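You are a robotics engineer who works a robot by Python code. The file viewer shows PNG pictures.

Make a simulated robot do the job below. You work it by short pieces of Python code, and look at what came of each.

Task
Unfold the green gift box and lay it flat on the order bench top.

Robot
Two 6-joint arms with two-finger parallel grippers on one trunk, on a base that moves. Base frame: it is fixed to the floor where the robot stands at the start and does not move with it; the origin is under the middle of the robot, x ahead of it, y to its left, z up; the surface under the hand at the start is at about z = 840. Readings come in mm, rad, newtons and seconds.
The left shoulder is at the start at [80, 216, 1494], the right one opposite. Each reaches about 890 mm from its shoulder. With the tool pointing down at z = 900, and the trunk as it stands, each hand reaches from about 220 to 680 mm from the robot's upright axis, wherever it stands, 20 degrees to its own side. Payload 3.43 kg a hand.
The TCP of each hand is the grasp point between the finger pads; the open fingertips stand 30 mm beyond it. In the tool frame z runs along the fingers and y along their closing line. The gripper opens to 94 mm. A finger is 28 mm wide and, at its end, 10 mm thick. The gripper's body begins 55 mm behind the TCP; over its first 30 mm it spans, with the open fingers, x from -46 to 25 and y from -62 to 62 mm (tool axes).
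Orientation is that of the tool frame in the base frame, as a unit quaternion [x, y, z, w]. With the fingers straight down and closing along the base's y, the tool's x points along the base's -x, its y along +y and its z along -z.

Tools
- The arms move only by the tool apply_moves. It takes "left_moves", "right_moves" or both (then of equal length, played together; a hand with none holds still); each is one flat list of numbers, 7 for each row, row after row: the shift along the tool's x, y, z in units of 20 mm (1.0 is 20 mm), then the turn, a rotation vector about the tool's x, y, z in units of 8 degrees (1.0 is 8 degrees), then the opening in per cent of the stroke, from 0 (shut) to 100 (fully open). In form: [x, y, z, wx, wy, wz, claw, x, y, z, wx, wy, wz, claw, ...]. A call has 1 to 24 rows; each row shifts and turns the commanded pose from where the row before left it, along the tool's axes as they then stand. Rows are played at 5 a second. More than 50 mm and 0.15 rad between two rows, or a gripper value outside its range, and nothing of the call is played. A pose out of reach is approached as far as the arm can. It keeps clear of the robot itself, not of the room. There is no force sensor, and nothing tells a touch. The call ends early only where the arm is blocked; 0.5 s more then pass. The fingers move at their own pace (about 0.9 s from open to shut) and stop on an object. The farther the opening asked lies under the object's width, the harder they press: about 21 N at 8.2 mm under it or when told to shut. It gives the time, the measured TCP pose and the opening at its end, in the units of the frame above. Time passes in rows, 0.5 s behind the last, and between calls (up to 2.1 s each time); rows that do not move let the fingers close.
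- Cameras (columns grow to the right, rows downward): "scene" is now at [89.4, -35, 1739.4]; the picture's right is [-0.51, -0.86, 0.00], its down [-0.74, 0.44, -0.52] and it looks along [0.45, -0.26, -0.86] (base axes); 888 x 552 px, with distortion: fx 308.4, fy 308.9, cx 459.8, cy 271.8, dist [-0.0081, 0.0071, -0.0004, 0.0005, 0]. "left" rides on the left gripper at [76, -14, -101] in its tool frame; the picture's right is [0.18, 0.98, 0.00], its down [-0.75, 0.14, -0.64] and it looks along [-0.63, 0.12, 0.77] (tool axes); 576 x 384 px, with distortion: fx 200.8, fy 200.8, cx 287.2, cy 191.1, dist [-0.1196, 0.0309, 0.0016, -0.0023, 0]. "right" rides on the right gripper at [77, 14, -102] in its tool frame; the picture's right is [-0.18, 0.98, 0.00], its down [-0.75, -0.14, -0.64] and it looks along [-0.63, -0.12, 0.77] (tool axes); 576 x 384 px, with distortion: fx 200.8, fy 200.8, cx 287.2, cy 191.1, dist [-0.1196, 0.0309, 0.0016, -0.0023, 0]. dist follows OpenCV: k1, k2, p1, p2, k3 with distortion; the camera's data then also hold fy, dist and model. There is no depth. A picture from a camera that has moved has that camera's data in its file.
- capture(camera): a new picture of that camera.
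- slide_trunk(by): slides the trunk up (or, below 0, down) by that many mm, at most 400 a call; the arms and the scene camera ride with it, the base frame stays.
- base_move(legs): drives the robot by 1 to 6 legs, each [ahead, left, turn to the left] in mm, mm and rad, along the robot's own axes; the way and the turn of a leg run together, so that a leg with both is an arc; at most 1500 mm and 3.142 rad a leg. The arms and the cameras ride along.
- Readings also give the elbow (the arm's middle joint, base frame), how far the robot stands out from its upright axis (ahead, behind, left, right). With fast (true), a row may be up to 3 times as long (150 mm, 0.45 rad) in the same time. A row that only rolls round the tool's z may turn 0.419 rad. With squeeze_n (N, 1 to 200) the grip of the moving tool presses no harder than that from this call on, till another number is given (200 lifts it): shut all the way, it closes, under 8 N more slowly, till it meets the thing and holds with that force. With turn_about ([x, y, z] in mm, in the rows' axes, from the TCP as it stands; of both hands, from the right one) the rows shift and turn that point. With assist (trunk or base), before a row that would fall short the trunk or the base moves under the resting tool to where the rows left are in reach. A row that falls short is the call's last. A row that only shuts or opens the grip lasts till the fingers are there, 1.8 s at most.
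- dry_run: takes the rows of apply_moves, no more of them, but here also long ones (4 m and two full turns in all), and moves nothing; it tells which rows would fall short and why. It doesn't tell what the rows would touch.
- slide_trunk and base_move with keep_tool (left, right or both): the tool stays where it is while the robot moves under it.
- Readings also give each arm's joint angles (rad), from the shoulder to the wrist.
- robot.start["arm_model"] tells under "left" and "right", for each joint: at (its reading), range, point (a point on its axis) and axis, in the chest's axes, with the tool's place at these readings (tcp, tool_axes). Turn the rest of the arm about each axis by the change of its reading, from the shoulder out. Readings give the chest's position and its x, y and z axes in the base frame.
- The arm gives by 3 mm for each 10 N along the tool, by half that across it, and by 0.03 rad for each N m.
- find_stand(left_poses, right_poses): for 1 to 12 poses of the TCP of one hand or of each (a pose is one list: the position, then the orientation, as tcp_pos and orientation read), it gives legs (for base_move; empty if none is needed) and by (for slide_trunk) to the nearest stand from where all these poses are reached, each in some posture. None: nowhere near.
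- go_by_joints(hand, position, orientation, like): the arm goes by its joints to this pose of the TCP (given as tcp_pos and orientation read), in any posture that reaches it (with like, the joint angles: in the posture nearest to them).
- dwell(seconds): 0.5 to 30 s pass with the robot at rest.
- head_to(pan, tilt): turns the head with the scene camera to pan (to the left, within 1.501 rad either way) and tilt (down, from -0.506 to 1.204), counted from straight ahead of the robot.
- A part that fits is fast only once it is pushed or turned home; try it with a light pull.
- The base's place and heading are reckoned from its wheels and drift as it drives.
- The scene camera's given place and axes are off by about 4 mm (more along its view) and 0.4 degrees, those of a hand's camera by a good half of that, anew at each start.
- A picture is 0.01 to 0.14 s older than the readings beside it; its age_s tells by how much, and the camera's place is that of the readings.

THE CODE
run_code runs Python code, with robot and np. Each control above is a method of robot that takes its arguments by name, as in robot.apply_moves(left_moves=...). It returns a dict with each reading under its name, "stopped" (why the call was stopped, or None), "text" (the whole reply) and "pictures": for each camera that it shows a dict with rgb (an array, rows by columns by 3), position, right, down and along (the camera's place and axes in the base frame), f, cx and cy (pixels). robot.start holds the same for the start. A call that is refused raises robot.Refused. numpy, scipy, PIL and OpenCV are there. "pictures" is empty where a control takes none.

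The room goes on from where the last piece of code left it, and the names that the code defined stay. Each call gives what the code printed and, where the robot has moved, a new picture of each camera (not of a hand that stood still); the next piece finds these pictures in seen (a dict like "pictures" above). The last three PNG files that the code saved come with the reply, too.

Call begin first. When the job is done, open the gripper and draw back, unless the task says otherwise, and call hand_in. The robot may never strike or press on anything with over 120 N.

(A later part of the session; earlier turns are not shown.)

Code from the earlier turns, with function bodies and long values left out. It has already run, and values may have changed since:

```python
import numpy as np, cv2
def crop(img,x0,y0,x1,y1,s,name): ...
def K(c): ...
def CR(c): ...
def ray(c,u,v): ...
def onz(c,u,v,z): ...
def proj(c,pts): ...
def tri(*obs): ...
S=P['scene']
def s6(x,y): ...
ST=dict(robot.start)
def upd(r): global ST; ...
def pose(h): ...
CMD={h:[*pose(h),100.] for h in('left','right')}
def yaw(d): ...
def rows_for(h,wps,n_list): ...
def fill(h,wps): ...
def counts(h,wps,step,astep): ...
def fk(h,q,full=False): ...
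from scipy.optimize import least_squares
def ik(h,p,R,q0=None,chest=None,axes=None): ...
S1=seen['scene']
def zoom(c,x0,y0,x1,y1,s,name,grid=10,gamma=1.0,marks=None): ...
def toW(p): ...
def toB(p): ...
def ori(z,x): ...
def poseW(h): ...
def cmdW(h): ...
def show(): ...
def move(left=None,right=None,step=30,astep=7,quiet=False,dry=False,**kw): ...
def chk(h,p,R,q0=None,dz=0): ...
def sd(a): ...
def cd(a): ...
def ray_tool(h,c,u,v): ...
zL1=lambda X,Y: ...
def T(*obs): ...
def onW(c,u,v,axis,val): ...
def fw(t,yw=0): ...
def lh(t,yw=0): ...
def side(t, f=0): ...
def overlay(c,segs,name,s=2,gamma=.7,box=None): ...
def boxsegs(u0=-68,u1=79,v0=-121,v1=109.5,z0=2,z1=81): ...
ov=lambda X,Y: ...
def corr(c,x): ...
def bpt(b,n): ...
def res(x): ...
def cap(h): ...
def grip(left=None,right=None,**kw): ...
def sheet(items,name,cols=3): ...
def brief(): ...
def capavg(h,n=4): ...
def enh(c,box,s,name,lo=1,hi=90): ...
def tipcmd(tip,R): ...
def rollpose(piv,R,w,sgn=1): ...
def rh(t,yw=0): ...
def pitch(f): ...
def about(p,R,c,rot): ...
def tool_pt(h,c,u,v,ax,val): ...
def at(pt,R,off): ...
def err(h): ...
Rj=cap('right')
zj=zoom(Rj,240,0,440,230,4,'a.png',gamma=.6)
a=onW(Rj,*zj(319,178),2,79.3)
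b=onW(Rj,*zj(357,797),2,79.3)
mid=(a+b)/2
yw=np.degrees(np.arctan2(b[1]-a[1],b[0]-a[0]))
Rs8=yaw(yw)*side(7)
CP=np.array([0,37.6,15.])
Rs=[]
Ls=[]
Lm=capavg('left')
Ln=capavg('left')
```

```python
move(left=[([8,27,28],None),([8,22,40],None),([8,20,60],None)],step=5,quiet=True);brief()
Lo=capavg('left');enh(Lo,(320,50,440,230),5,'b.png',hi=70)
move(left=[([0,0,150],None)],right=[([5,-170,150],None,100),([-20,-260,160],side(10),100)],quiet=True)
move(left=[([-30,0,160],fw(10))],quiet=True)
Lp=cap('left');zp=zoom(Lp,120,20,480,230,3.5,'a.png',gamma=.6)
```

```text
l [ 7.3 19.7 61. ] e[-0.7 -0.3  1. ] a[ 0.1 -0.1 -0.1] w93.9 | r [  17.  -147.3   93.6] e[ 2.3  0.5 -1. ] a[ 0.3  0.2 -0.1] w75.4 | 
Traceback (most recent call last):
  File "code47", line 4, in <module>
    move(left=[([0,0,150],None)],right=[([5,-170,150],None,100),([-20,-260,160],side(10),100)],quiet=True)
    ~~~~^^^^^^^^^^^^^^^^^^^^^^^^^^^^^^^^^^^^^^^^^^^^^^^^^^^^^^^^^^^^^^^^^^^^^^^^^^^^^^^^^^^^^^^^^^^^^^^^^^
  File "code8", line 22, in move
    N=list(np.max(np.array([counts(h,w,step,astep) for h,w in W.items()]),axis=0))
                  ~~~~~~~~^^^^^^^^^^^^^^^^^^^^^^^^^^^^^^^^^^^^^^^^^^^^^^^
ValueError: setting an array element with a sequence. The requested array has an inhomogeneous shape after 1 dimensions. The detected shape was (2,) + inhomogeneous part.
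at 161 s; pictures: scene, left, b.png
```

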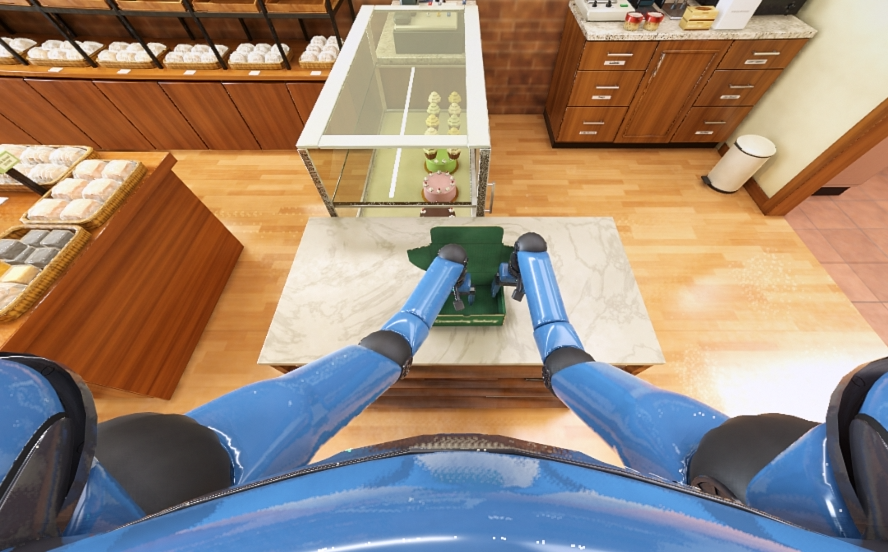

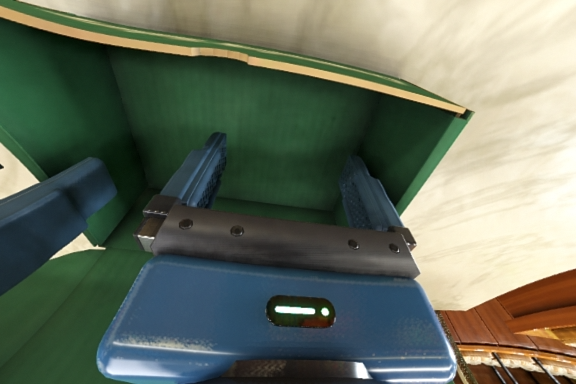

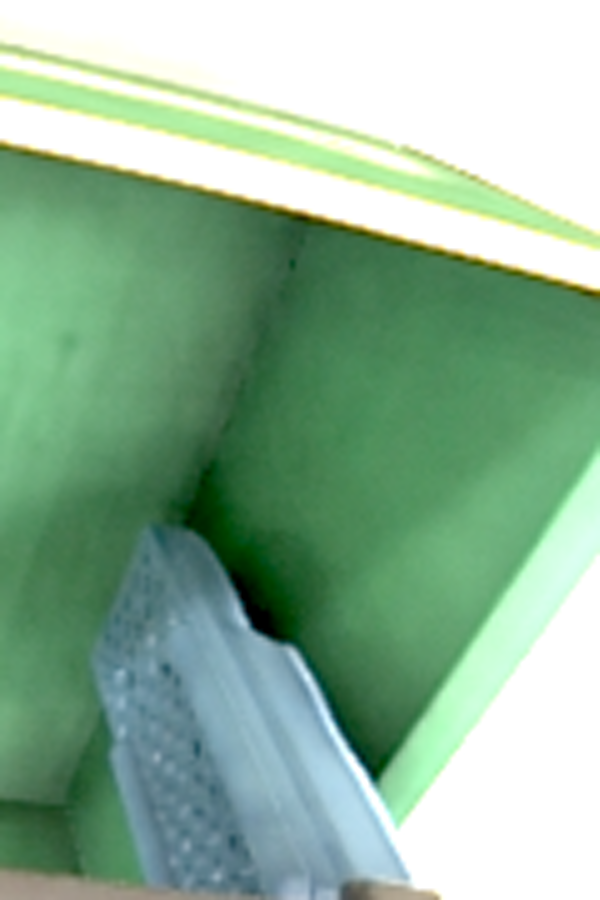

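```python
_move=move
def move(left=None,right=None,**kw):
    if left is not None and right is not None:
        n=max(len(left),len(right));left=list(left)+[(None,)]*(n-len(left));right=list(right)+[(None,)]*(n-len(right))
    return _move(left=left,right=right,**kw)
move(left=[([0,15,150],None)],right=[([10,-152,150],None),([-20,-260,160],side(10),100)],quiet=True)
move(left=[([-20,0,165],fw(5))],quiet=True)
Lp=cap('left');zp=zoom(Lp,120,0,480,230,3.5,'a.png',gamma=.6)
```

```text
at 165 s; pictures: scene, right, left, a.png
```

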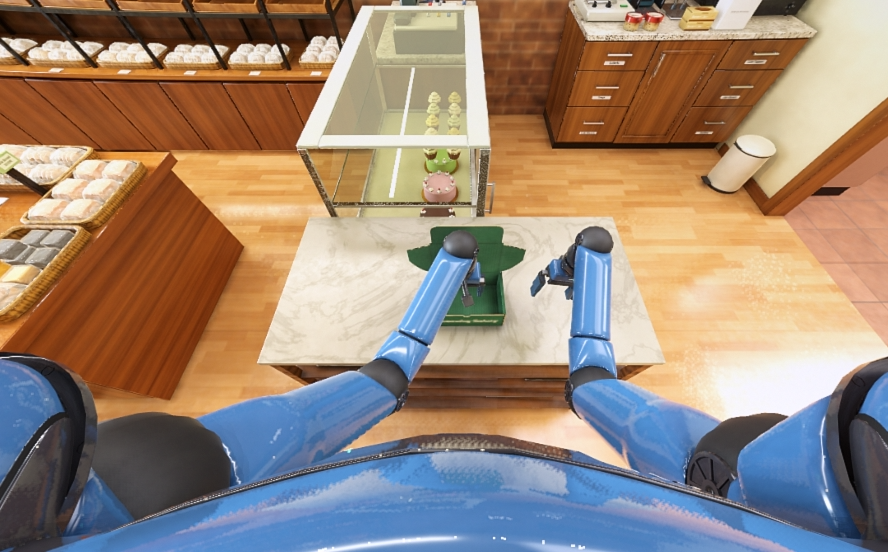

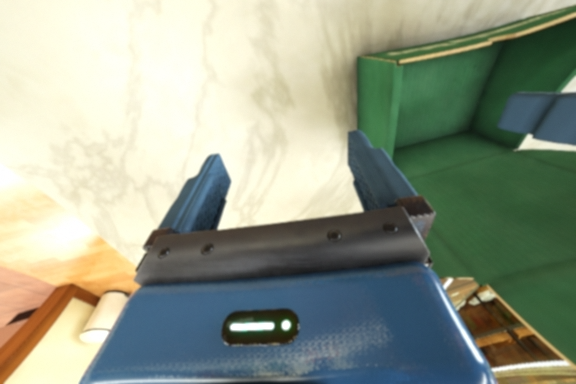

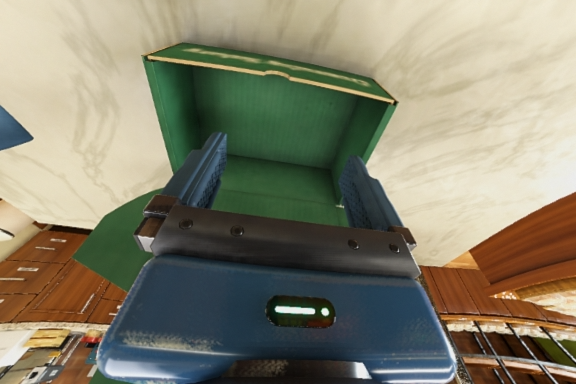

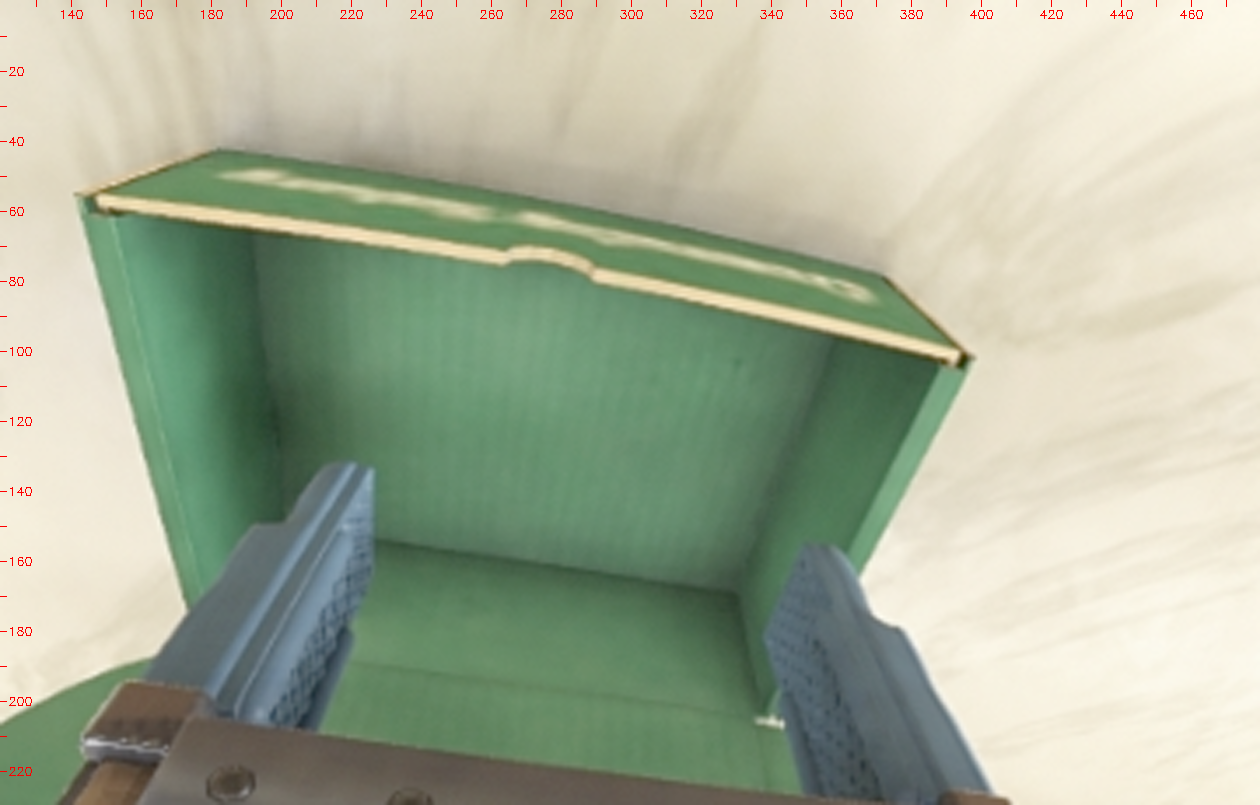

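```python
def fitbox(obs,b0=(10,-15,1)):
    f=lambda x:np.concatenate([proj(c,toB(bpt([*x,149.8,227.5,1.1,79.3],n)))[0]-uv for n,c,uv in obs])
    s=least_squares(f,np.array(b0,float));print('box',s.x,'res',s.fun);return s.x
BX=fitbox([('A',Lp,zp(76,194)),('C',Lp,zp(975,357)),('E',Lp,zp(218,148)),('G',Lp,zp(886,275)),('D',Lp,zp(776,716))])
def bx(p): return yaw(BX[2]).apply(np.array(p,float))+[BX[0],BX[1],0]
def bR(R): return yaw(BX[2])*R
RlB=bR(pitch(12)*lh(20));CPl=np.array([0,42.3,17.])
RrB=bR(pitch(30)*rh(28))
print(np.round(RlB.as_matrix(),2).tolist(),np.round(RrB.as_matrix(),2).tolist())
# fingertip point of the closed right gripper that leads towards the back wall
cs=np.array([[x,y,31] for x in(-12,12) for y in(-10,10)]);print(RrB.apply(cs))
q=chk('left',at(bx([-66,22,110]),RlB,CPl),RlB);chk('left',at(bx([-95,22,77]),RlB,CPl),RlB,q)
q=chk('right',at(bx([50,10,110]),RrB,[0,-10,31]),RrB);chk('right',at(bx([95,10,68]),RrB,[0,-10,31]),RrB,q)
```

```text
box [ 11.2 -19.4   0.5] res [ 0.5  0.  -0.2  0.2 -1.1 -0.6 -0.2 -0.2  1.1  1.3]
[[0.06, 0.98, 0.2], [0.94, 0.01, -0.34], [-0.33, 0.21, -0.92]] [[0.24, -0.87, 0.44], [-0.88, -0.01, 0.47], [-0.41, -0.5, -0.76]]
[[ 19.3  25.3 -13.8]
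 [  2.   25.2 -23.8]
 [ 25.1   4.2 -23.6]
 [  7.8   4.  -33.6]]
left [-99.7   7.4 116.8] q [-0.39, 0.0, 0.0, 1.72, 0.25, -1.4, -1.21] e 0.0
left [-128.7    7.1   83.8] q [-0.43, -0.07, 0.0, 1.69, 0.24, -1.3, -1.2] e 0.0
right [ 38.9 -23.7 128.7] q [-0.22, 0.21, 0.0, 1.41, 0.43, -1.05, -1.59] e 0.0
right [ 83.9 -23.3  86.7] q [-0.2, 0.37, 0.0, 1.03, 0.51, -0.87, -1.73] e 0.0
at 165 s; pictures: none, as the robot has not moved
```

```python
CR_=np.array([12,-10,31.])
def PL(u,z=77): return (at(bx([u,28,z]),RlB,CPl),RlB,90)
def PR(u,z=68): return (at(bx([u,25,z]),RrB,CR_),RrB,0)
move(left=[([-70,20,170],fw(10),90),PL(-62,125)],right=[([-20,-200,170],rh(15),0),([0,-150,170],RrB,0)],quiet=True)
move(left=[PL(-62,95),PL(-64,77)],right=[PR(45,125),PR(55,68)],step=20,quiet=True);brief()
move(left=[PL(-72)],right=[PR(72)],step=4,quiet=True);brief()
move(left=[PL(-78)],right=[PR(78)],step=3,quiet=True);brief()
```

```text
l [-98.8  11.8  85.3] e[-1.  -1.6  1.5] a[0.2 0.3 0.3] w85.0 | r [42.   2.4 94.5] e[1.1 0.5 2.9] a[ 0.   0.2 -0.3] w0.0 | 
l [-107.1   11.1   86.5] e[-1.3 -2.2  2.7] a[0.2 0.1 0.3] w85.1 | r [59.6  2.5 94.3] e[1.7 0.4 2.7] a[ 0.   0.2 -0.3] w0.0 | 
l [-111.    11.9   86.4] e[ 0.8 -1.3  2.6] a[0.2 0.1 0.3] w85.4 | r [64.4  2.1 94.6] e[ 0.5 -0.   3. ] a[ 0.   0.2 -0.3] w0.0 |
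at 177 s; pictures: scene, right, left
```

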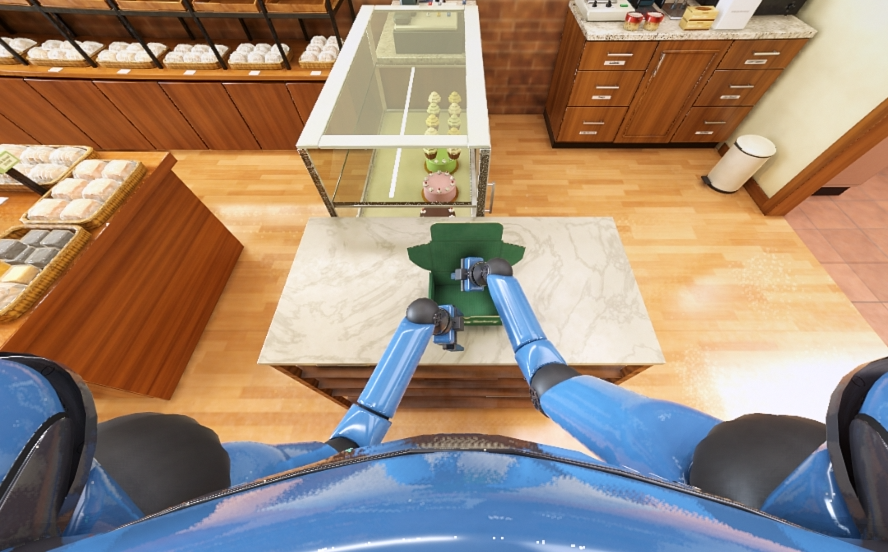

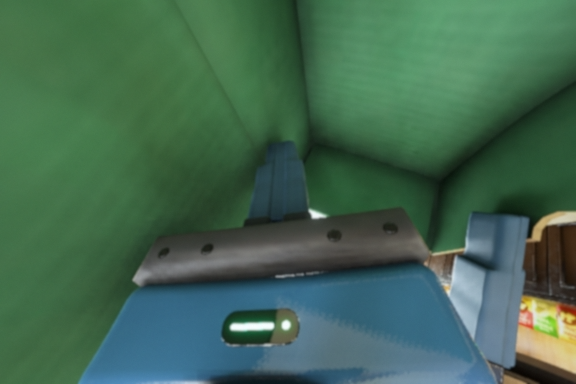

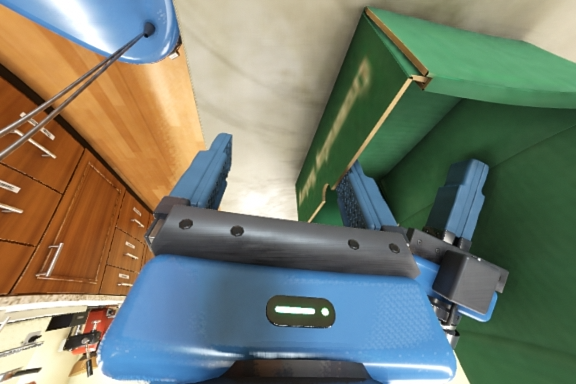

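```python
Ls=[];Rs=[]
for d in(82,86,90,94):
    move(left=[PL(-d,76)],right=[PR(d,66)],step=2,quiet=True);brief();Ls.append(cap('left'));Rs.append(cap('right'))
sheet([(c,(380,30,480,120),3.2,.6) for c in Ls]+[(c,(300,110,460,240),2,.6) for c in Rs],'a.png',cols=4)
```

```text
l [-115.2   10.4   85.1] e[ 0.6 -2.8  2.3] a[0.1 0.  0.3] w86.6 | r [66.1  2.7 93.5] e[-1.7  0.5  3.9] a[ 0.   0.2 -0.3] w0.0 | 
l [-116.5   10.    85. ] e[ 3.2 -3.2  2.2] a[ 0.1 -0.4  0.5] w88.9 | r [67.9  2.5 93.2] e[-4.   0.3  3.6] a[0.1 0.7 0.2] w0.0 | 
l [-119.2   11.4   85.5] e[ 4.6 -1.8  2.7] a[ 0.1 -0.7  0.5] w90.5 | r [69.2  2.9 93. ] e[-6.6  0.7  3.4] a[0.1 0.9 0.3] w0.0 | 
l [-117.9   11.    88. ] e[ 9.9 -2.1  5.2] a[-0.  -0.6  0.6] w89.3 | r [69.4  3.  93. ] e[-10.4   0.7   3.4] a[0.1 1.6 0.5] w0.0 |
at 180 s; pictures: scene, right, left, a.png
```

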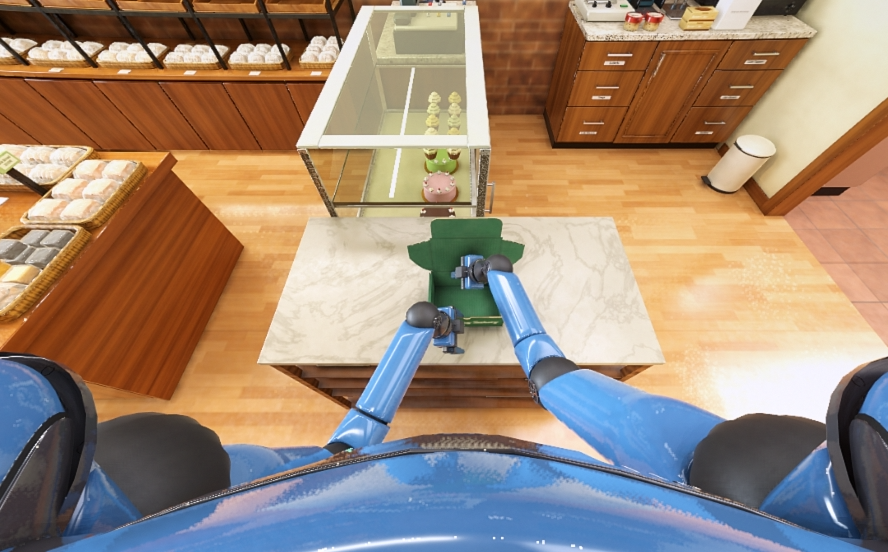

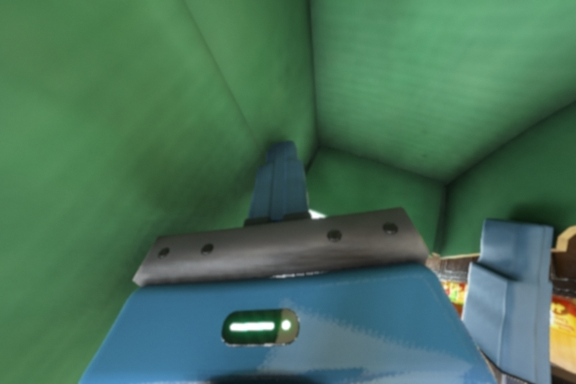

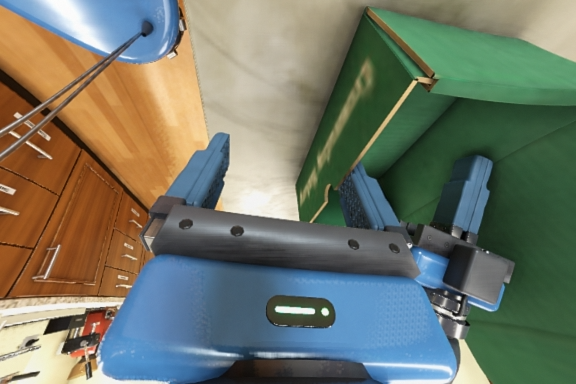

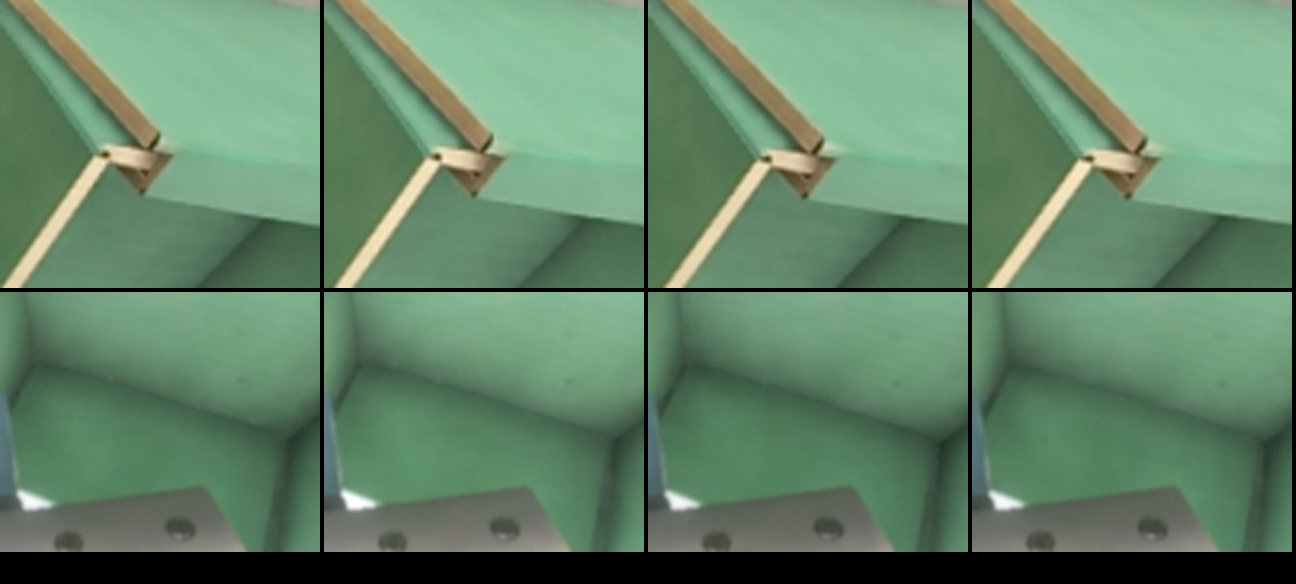

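```python
for d in(97,100,103):
    move(left=[PL(-d-1,75)],right=[PR(d-1,66)],step=1.5,quiet=True);brief();Ls.append(cap('left'));Rs.append(cap('right'))
sheet([(c,(380,30,480,120),3.2,.6) for c in Ls[-4:]]+[(c,(300,110,460,240),2,.6) for c in Rs[-4:]],'a.png',cols=4)
```

```text
l [-120.5   11.2   86.3] e[11.3 -1.9  4.5] a[-0.  -1.1  0.6] w92.8 | r [69.5  2.9 93. ] e[-12.4   0.6   3.4] a[0.1 1.8 0.5] w0.0 | 
l [-120.9   11.    86.7] e[13.9 -2.   4.9] a[-0.  -1.2  0.7] w94.1 | r [72.   3.2 93.9] e[-12.8   0.8   4.3] a[0.2 2.3 0.6] w0.0 | 
l [-121.5   10.4   89. ] e[16.3 -2.6  7.2] a[-0.  -1.4  0.8] w94.1 | r [72.4  3.1 94. ] e[-15.4   0.8   4.4] a[0.3 2.7 0.7] w0.0 |
at 183 s; pictures: scene, left, a.png
```

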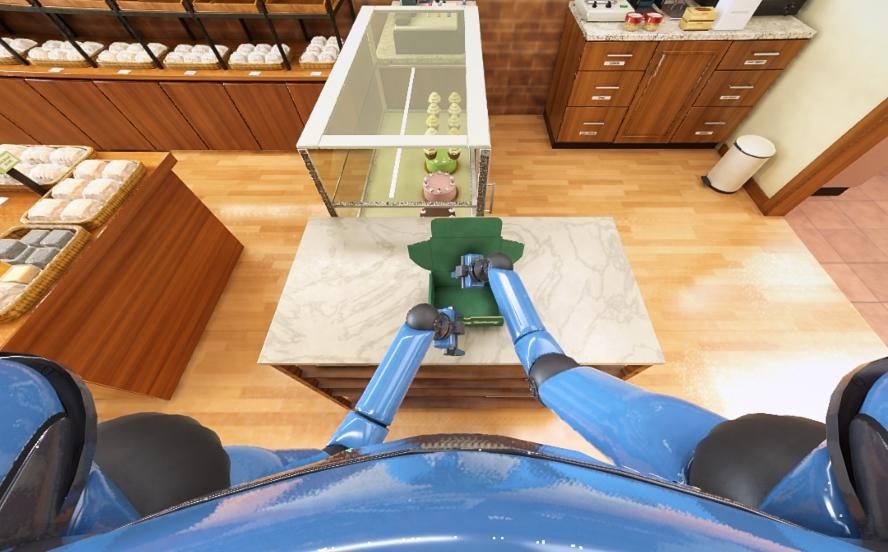

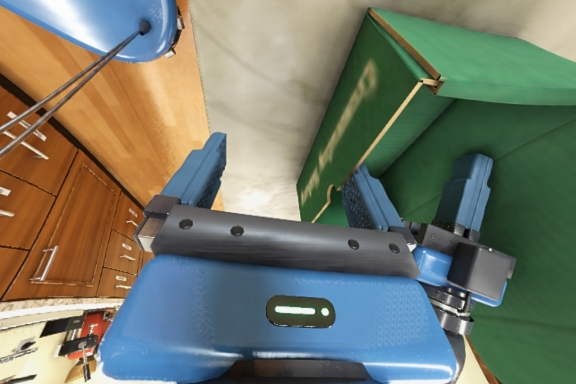

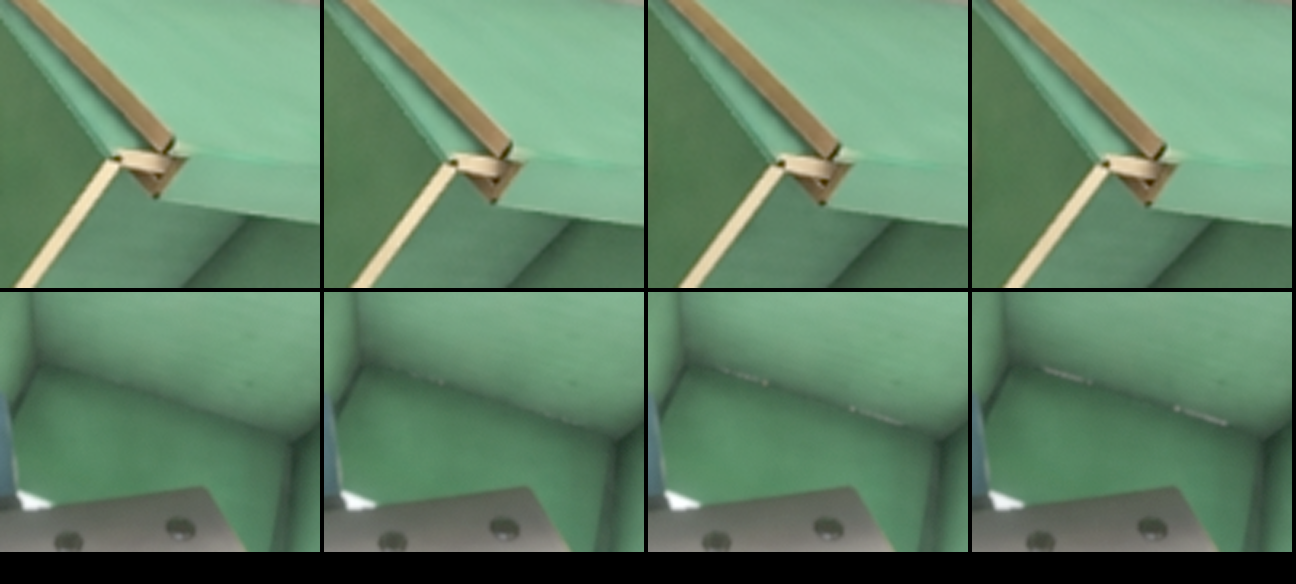

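```python
R10=capavg('right');L10=capavg('left')
for d in(106,109):
    move(left=[PL(-d-1,74)],right=[PR(d-1,66)],step=1.5,quiet=True);brief();Ls.append(capavg('left',2));Rs.append(capavg('right',2))
sheet([(c,(410,65,450,105),8,.6) for c in (Ls[0],L10,Ls[-2],Ls[-1])],'a.png',cols=4)
sheet([(c,(305,130,455,210),4,.5) for c in (Rs[0],R10,Rs[-2],Rs[-1])],'b.png',cols=2)
```

```text
STOPPED: stopped in row 3 (right hand): the arm was blocked; the commanded pose is now the measured one
clock: 186.9
left_tcp_pos: [580.8, 63.2, 925.5]
left_orientation: [0.75, 0.626, -0.054, 0.205]
left_width: 87.0
left_joint angles: [-0.421, -0.065, 0.0, 1.695, 0.227, -1.269, -1.197]
left_elbow: [277.1, 318.3, 1130.4]
right_tcp_pos: [764.8, 25.7, 932.4]
right_orientation: [-0.661, 0.677, -0.007, 0.324]
right_width: 0.0
right_joint angles: [-0.25, 0.37, 0.0, 1.077, 0.478, -0.955, -1.639]
right_elbow: [361.8, -85.6, 1170.1]
left joints allow a turn about the tool's z of: [1.745, -4.189]
right joints allow a turn about the tool's z of: [4.538, -1.222]
trunk travel left (down, up): [-826.0, 14.0]
robot x, y, heading: [153.5, 119.7, -0.16]
stands out: [647.0, 360.0, 359.0, 365.0]
chest position: [153.4, 121.4, 1493.1]
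chest axes: [[0.9875, -0.1576, -0.0002], [0.1576, 0.9875, 0.0005], [0.0002, -0.0006, 1.0]]
head pan, tilt: [0.0, 1.0]
stopped in row 3 (right hand): the arm was blocked; the commanded pose is now the measured one
Traceback (most recent call last):
  File "code53", line 4, in <module>
    move(left=[PL(-d-1,74)],right=[PR(d-1,66)],step=1.5,quiet=True);brief();Ls.append(capavg('left',2));Rs.append(capavg('right',2))
    ~~~~^^^^^^^^^^^^^^^^^^^^^^^^^^^^^^^^^^^^^^^^^^^^^^^^^^^^^^^^^^^
  File "code48", line 6, in move
    return _move(left=left,right=right,**kw)
  File "code8", line 32, in move
    raise RuntimeError('move cut short')
RuntimeError: move cut short
at 187 s; pictures: scene, left
```

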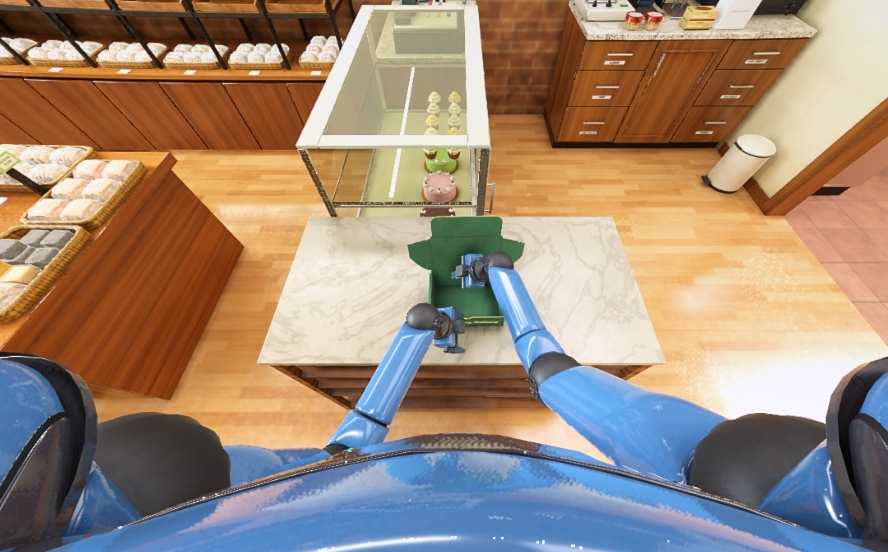

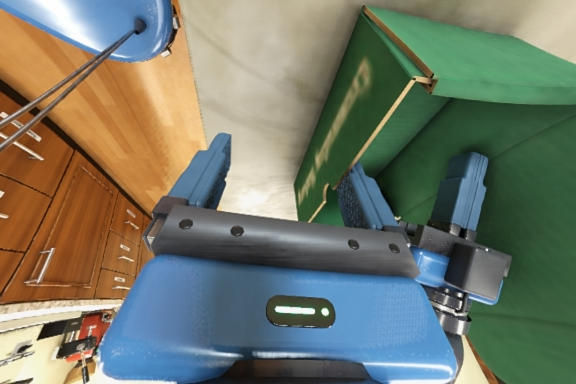

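```python
brief()
L11=capavg('left');R11=capavg('right')
sheet([(c,(408,62,452,106),9,.6) for c in (Ls[0],L10,L11)],'a.png',cols=3)
sheet([(c,(305,130,455,210),4,.5) for c in (Rs[0],R10,R11)],'b.png',cols=2)
```

```text
l [-117.1    8.4   87.5] e[0. 0. 0.] a[0. 0. 0.] w87.0 | r [70.5  1.1 94.4] e[0. 0. 0.] a[0. 0. 0.] w0.0 |
at 187 s; pictures: a.png, b.png
```

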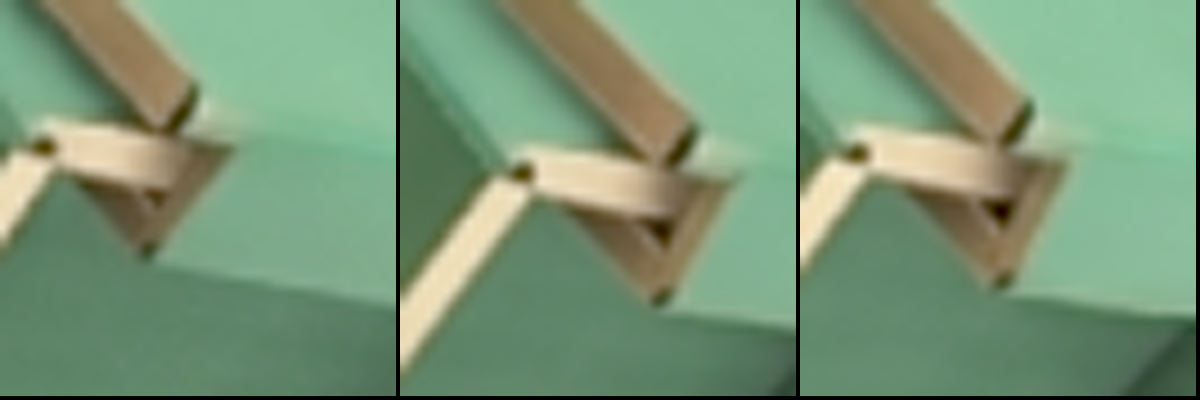

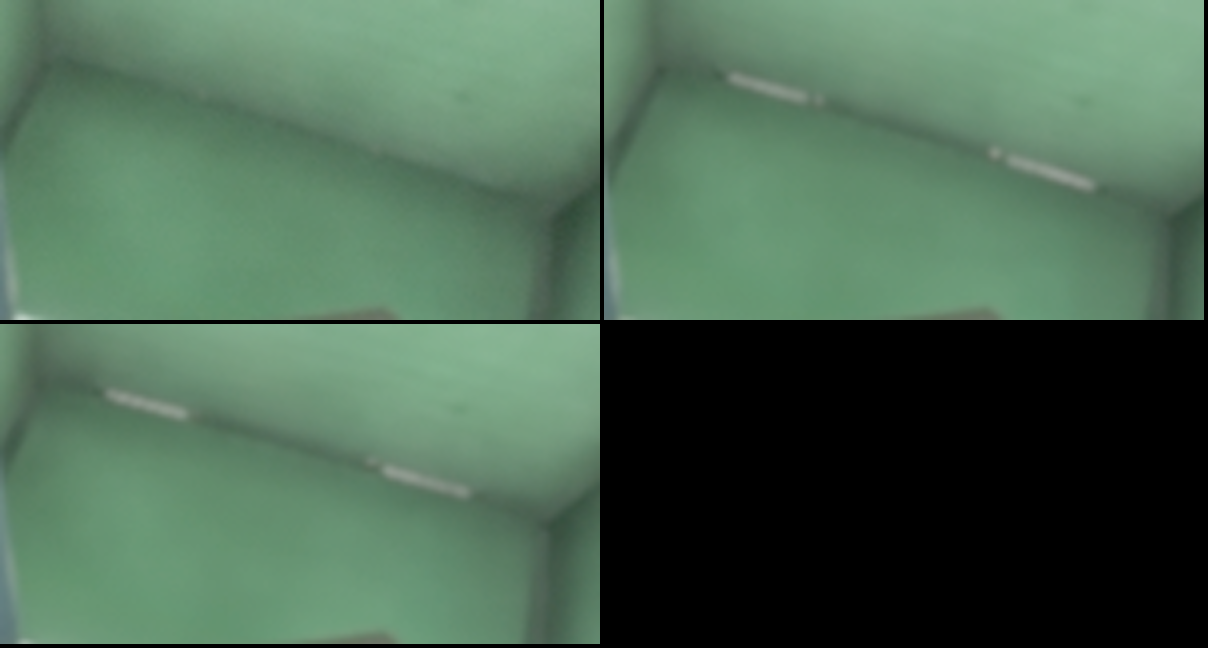

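```python
move(left=[PL(-101,75)],right=[PR(99,66)],step=2,quiet=True);brief()
Ls=[];Rs=[]
for k in range(3):
    upd(robot.dwell(seconds=3));brief();Ls.append(cap('left'));Rs.append(cap('right'))
sheet([(c,(408,62,452,106),9,.6) for c in Ls],'a.png',cols=3)
sheet([(c,(305,130,455,210),3,.5) for c in Rs],'b.png',cols=3)
```

```text
l [-124.1   10.5   86. ] e[10.7 -2.6  4.2] a[-0.1 -1.3  0.4] w93.9 | r [70.2  1.6 92.4] e[-14.7  -0.8   2.8] a[0.1 1.3 0.7] w0.0 | 
l [-131.3   13.6   83.9] e[3.5 0.5 2.1] a[-0.1 -1.1  0.3] w89.6 | r [79.   3.4 90.1] e[-5.9  1.1  0.5] a[0.2 0.2 0.4] w0.0 | 
l [-131.7   13.6   83.6] e[3.1 0.5 1.8] a[ 0.1 -0.9  0.3] w89.5 | r [79.4  3.4 90. ] e[-5.5  1.   0.4] a[0.2 0.2 0.4] w0.0 | 
l [-131.4   13.1   83.7] e[3.3 0.1 1.9] a[ 0.1 -0.9  0.3] w89.4 | r [79.4  4.2 89.9] e[-5.5  1.8  0.3] a[0.2 0.2 0.4] w0.0 |
at 198 s; pictures: scene, right, left, a.png, b.png
```

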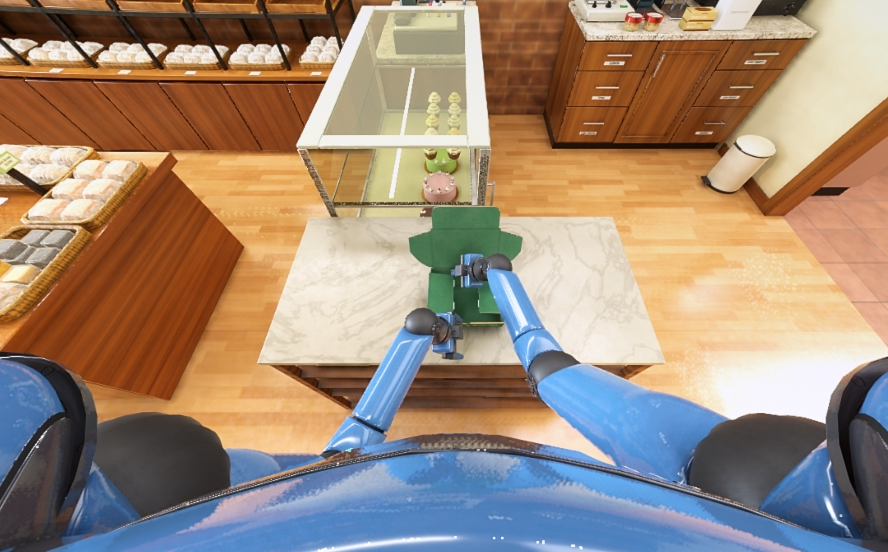

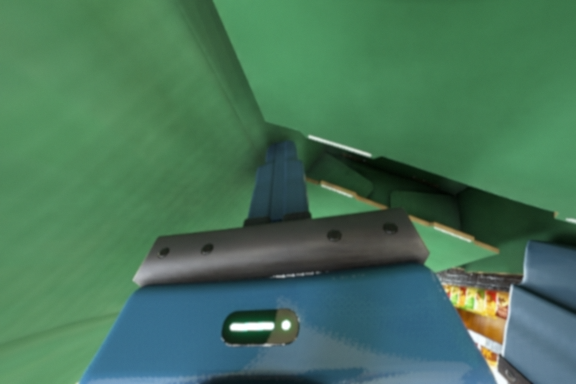

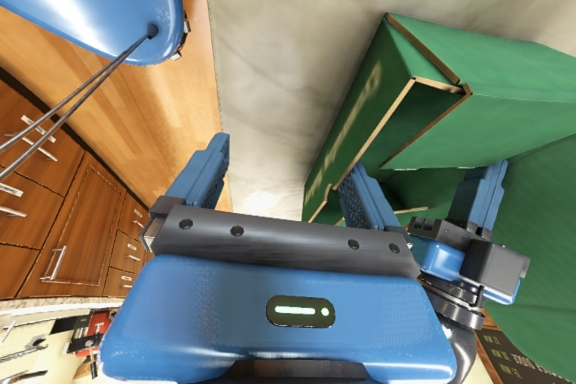

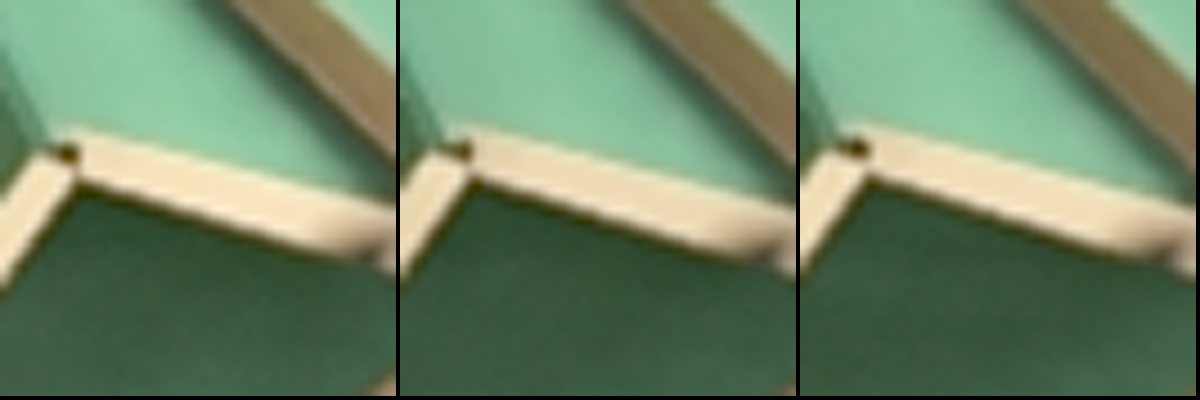

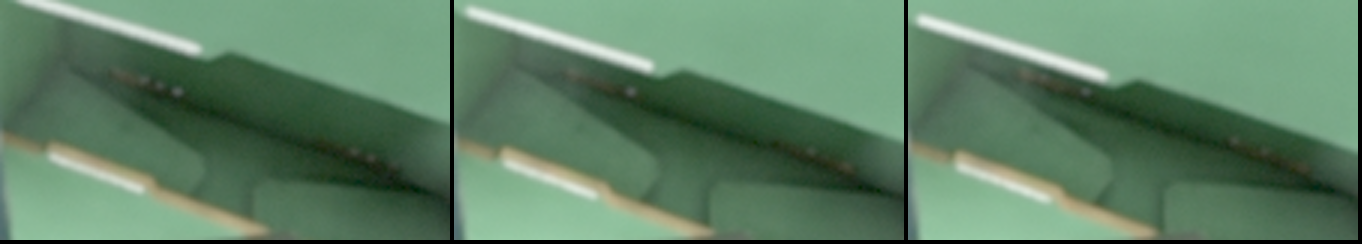

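```python
move(left=[PL(-93,76)],right=[PR(90,67)],step=2,quiet=True);brief()
pl,Rl_=cmdW('left');pr,Rr_=cmdW('right')
move(left=[(pl-70*Rl_.as_matrix()[:,2],None)],right=[(pr+[-6,-4,25],None),(pr+[-30,-35,85],None)],step=12,quiet=True)
move(left=[([-110,120,190],lh(15),100),([-90,170,190],fw(15),100)],right=[([-10,-150,190],None,100),([-90,-210,190],fw(15),100)])
S2=cap('scene');L12=cap('left');R12=cap('right')
zs=zoom(S2,390,190,545,340,6,'a.png',gamma=.8)
```

```text
l [-131.5   14.1   82.2] e[-4.7  1.  -0.6] a[ 0.1 -0.1  0.1] w86.1 | r [78.   3.3 89.7] e[ 2.1  1.1 -0.9] a[-0.  -0.5 -0.1] w0.0 | 
left [-93.  170.5 189.6] err [-3.   0.5 -0.4] aerr [-0.1  0.6  0. ] w 93.9 z [0.25, -0.0, -0.97] q [-0.14, -0.04, 0.0, 2.03, -0.04, -1.74, 0.13]
right [ -89.1 -209.7  187.2] err [ 0.9  0.3 -2.8] aerr [-0.3 -0.8 -0.4] w 93.8 z [0.27, -0.01, -0.96] q [-0.03, -0.06, 0.0, 2.03, -0.01, -1.7, 0.03]
t 207.1
at 207 s; pictures: scene, right, left, a.png
```

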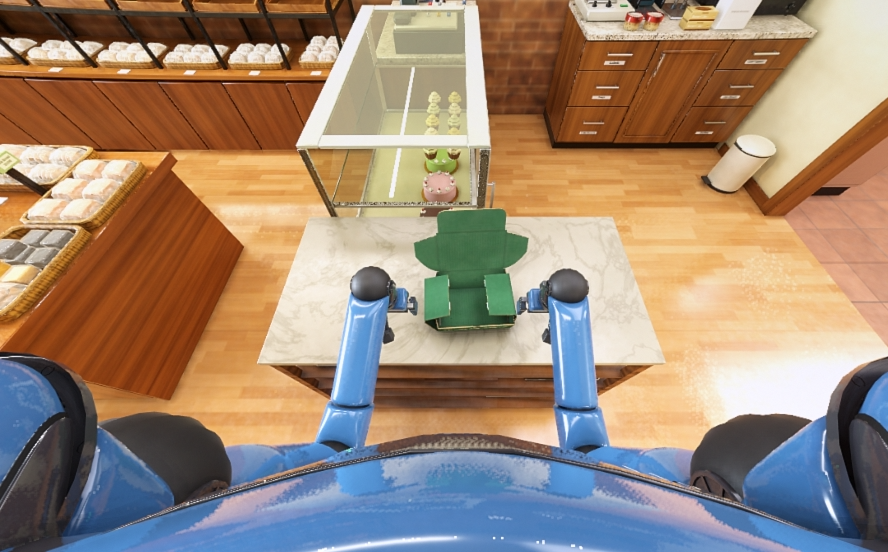

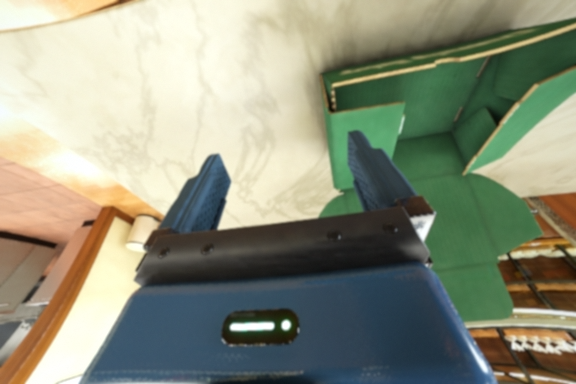

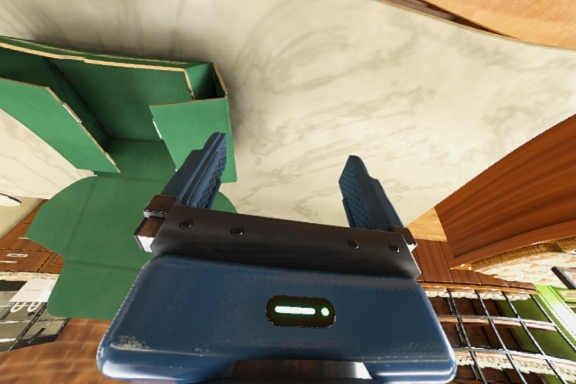

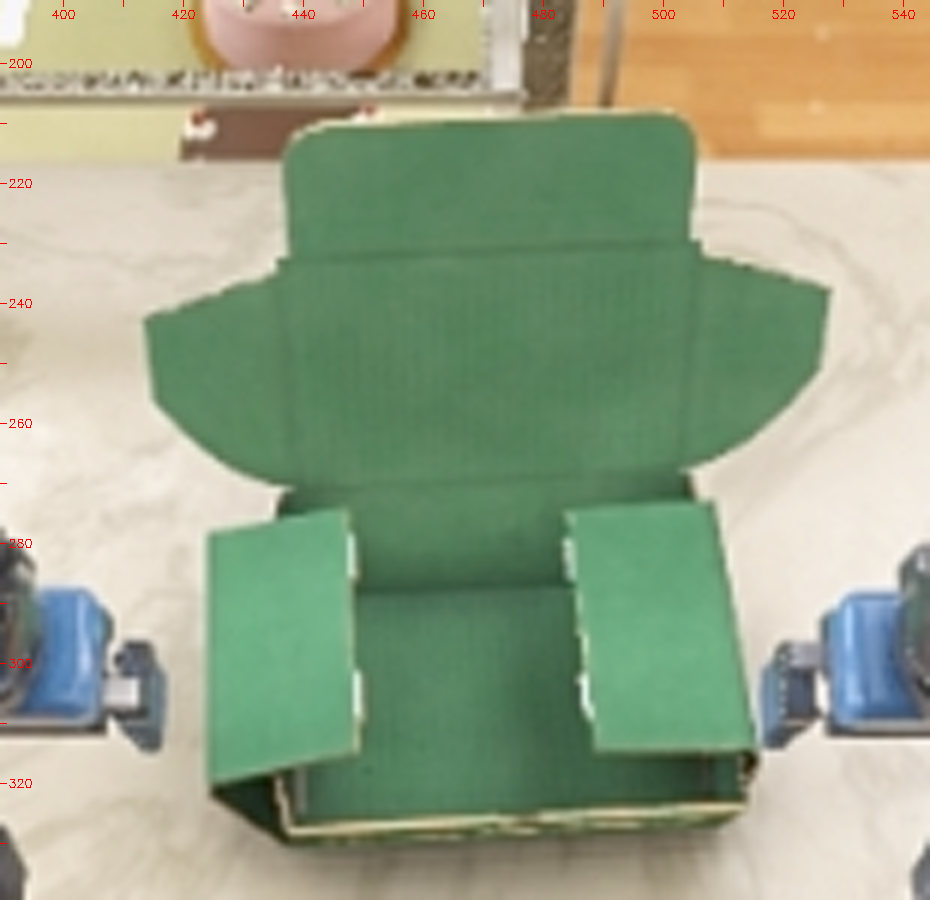

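```python
for h in('left','right'): CMD[h]=[*pose(h),CMD[h][2]]
zl=zoom(L12,0,20,260,220,4.5,'a.png',gamma=.6);zr=zoom(R12,300,0,576,200,4.5,'b.png',gamma=.6)
print('L free front',T((S2,*zs(358,748)),(L12,150,106),(R12,537,84)))
print('L free back',T((S2,*zs(347,510)),(R12,464,174)))
print('L C front',T((S2,*zs(210,783)),(L12,226,97)))
print('L C back',T((S2,*zs(208,533)),(L12,236,181)))
print('R free front',T((S2,*zs(597,750)),(L12,47,88),(R12,404,103)))
print('R free back',T((S2,*zs(566,513)),(L12,120,171)))
print('R C front',T((S2,*zs(755,752)),(R12,330,112)))
print('R C back',T((S2,*zs(712,502)),(R12,336,188)))
```

```text
L free front (array([-71.2,  29.6,  99.5]), [0.8, 1.4, 2.1])
L free back (array([ 62. ,  37.5, 101.7]), [2.2, 2.2])
L C front (array([-79.8, 101.5,  75. ]), [0.2, 0.2])
L C back (array([ 58.7, 111. ,  79.3]), [0.9, 0.9])
R free front (array([-64.1, -85.1,  85.9]), [1.6, 1.6, 3.1])
R free back (array([ 69.1, -75.5,  83.9]), [1.0, 1.0])
R C front (array([ -66.4, -161.4,   89.2]), [1.6, 1.6])
R C back (array([  76.8, -152.6,   86.4]), [1.3, 1.3])
at 207 s; pictures: a.png, b.png
```

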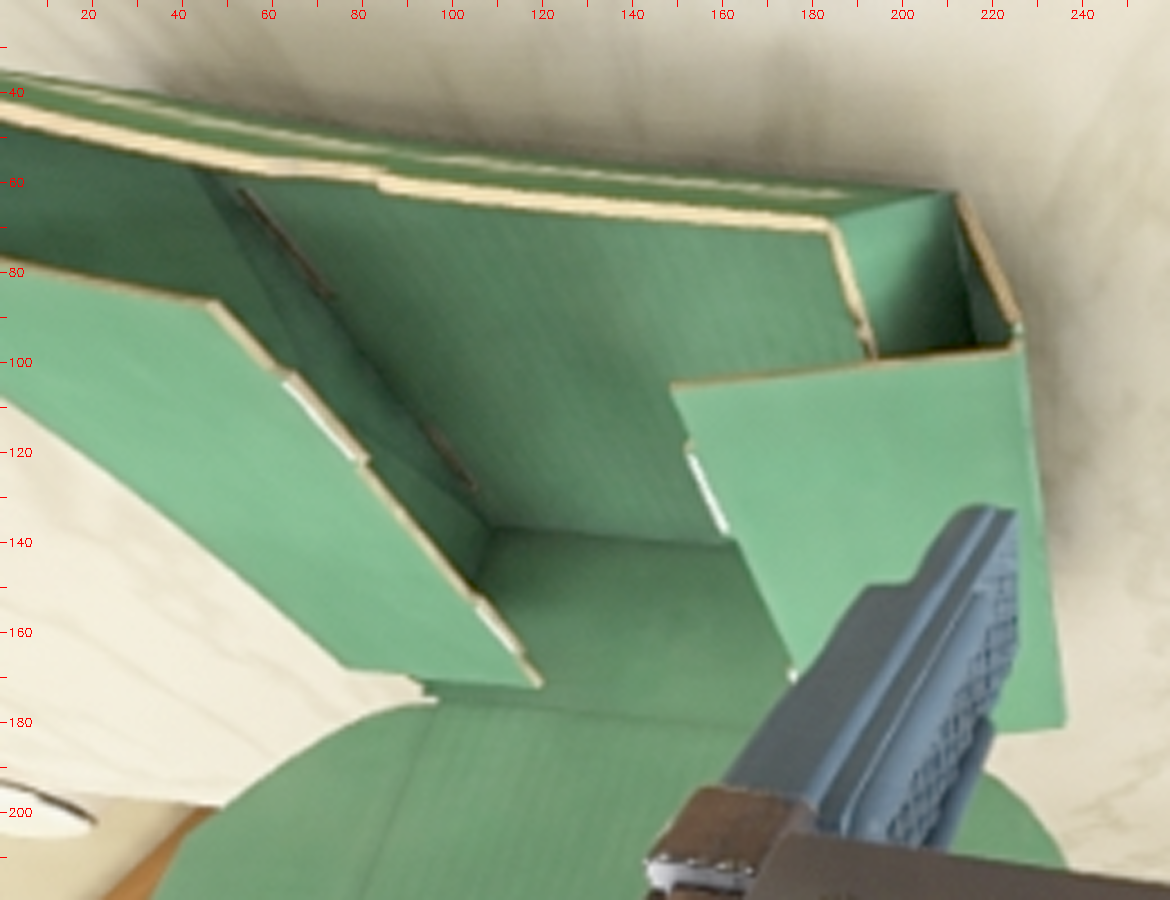

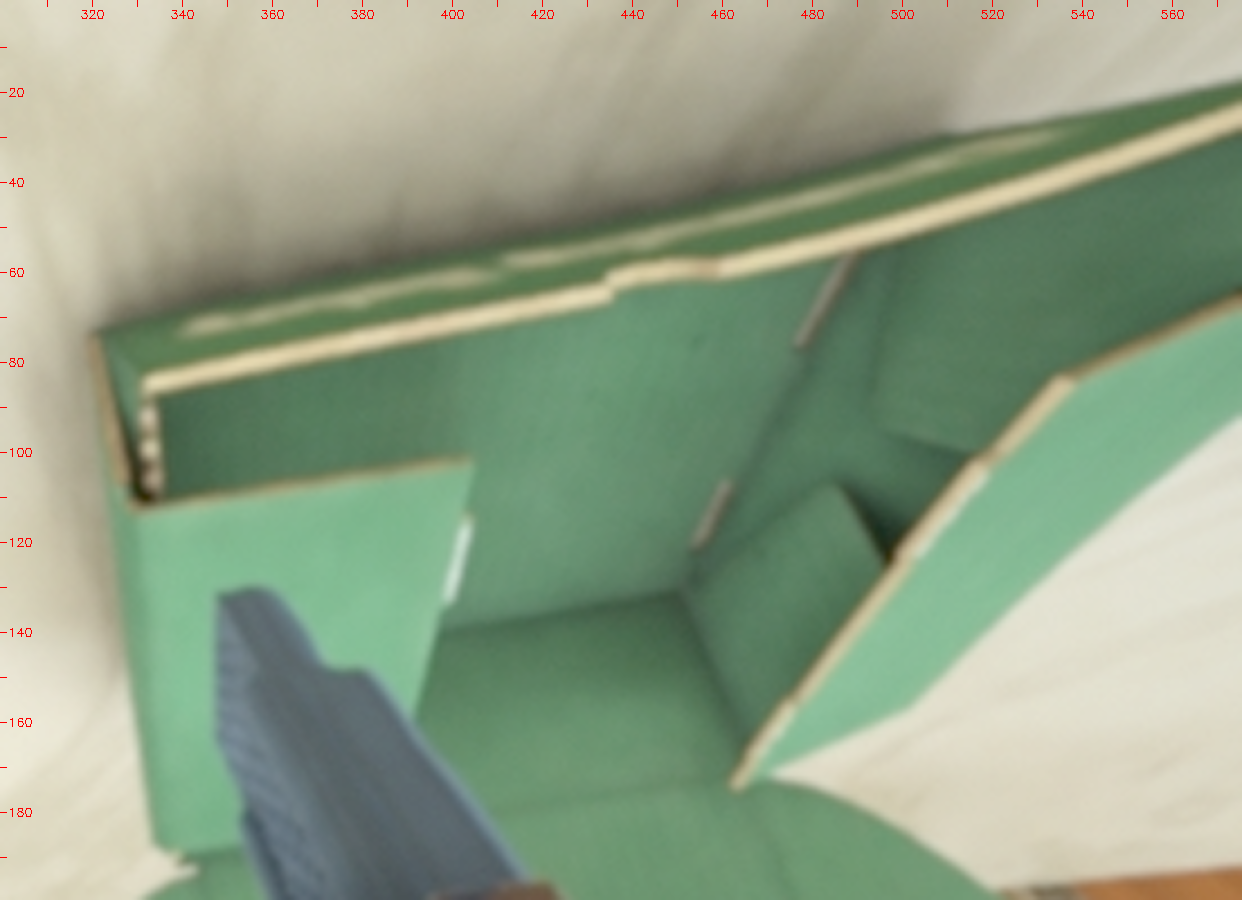

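```python
print('LF bottom',onW(L12,*zl(955,192),2,1),T((L12,*zl(955,192)),(S2,*zs(283,843))))
print('RF bottom',onW(R12,*zr(95,332),2,1))
print('notch',T((L12,*zl(320,166)),(R12,*zr(665,266))))
print('front top L',T((L12,*zl(830,222)),(S2,*zs(288,833))),'R',T((R12,*zr(145,385)),(S2,*zs(746,808))))
print('back bottom R',onW(L12,*zl(497,527),2,4),'L',onW(R12,*zr(678,592),2,4))
print('lid hinge',T((L12,*zl(437,700)),(S2,*zs(685,472))),T((R12,*zr(765,778)),(S2,*zs(290,487))))
print('ear far top back-left', onW(R12,*zr(836,484),1,83))
print('case top',T((S,100,177),(S1,297,148)),T((S,322,132),(S1,491,147)))
print('case low',T((S,190,243),(S1,337,217)),T((S,358,197),(S1,484,216)))
```

```text
LF bottom [-81.9  65.4   1. ] (array([-86.5,  69.7,  14.3]), [1.0, 1.0])
RF bottom [ -63.3 -157.9    1. ]
notch (array([-96.3, -47.7,  74.9]), [1.3, 1.3])
front top L (array([-105.1,   62.7,   76.8]), [0.7, 0.7]) R (array([ -88.6, -156.9,   76.2]), [2.4, 2.4])
back bottom R [  76.1 -142.     4. ] L [71.2 70.6  4. ]
lid hinge (array([ 103.3, -140.5,   74.2]), [0.5, 0.5]) (array([86.1, 69. , 85.4]), [1.8, 1.8])
ear far top back-left [ 9.3 83.  26.2]
case top (array([354.7, 487. , 330.6]), [0.6, 0.6]) (array([359.9, -88.9, 324.4]), [5.7, 5.7])
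case low (array([316.9, 447.4,  71.4]), [1.6, 1.6]) (array([ 475.3, -105.8,  -80.7]), [7.6, 7.6])
at 207 s; pictures: none, as the robot has not moved
```

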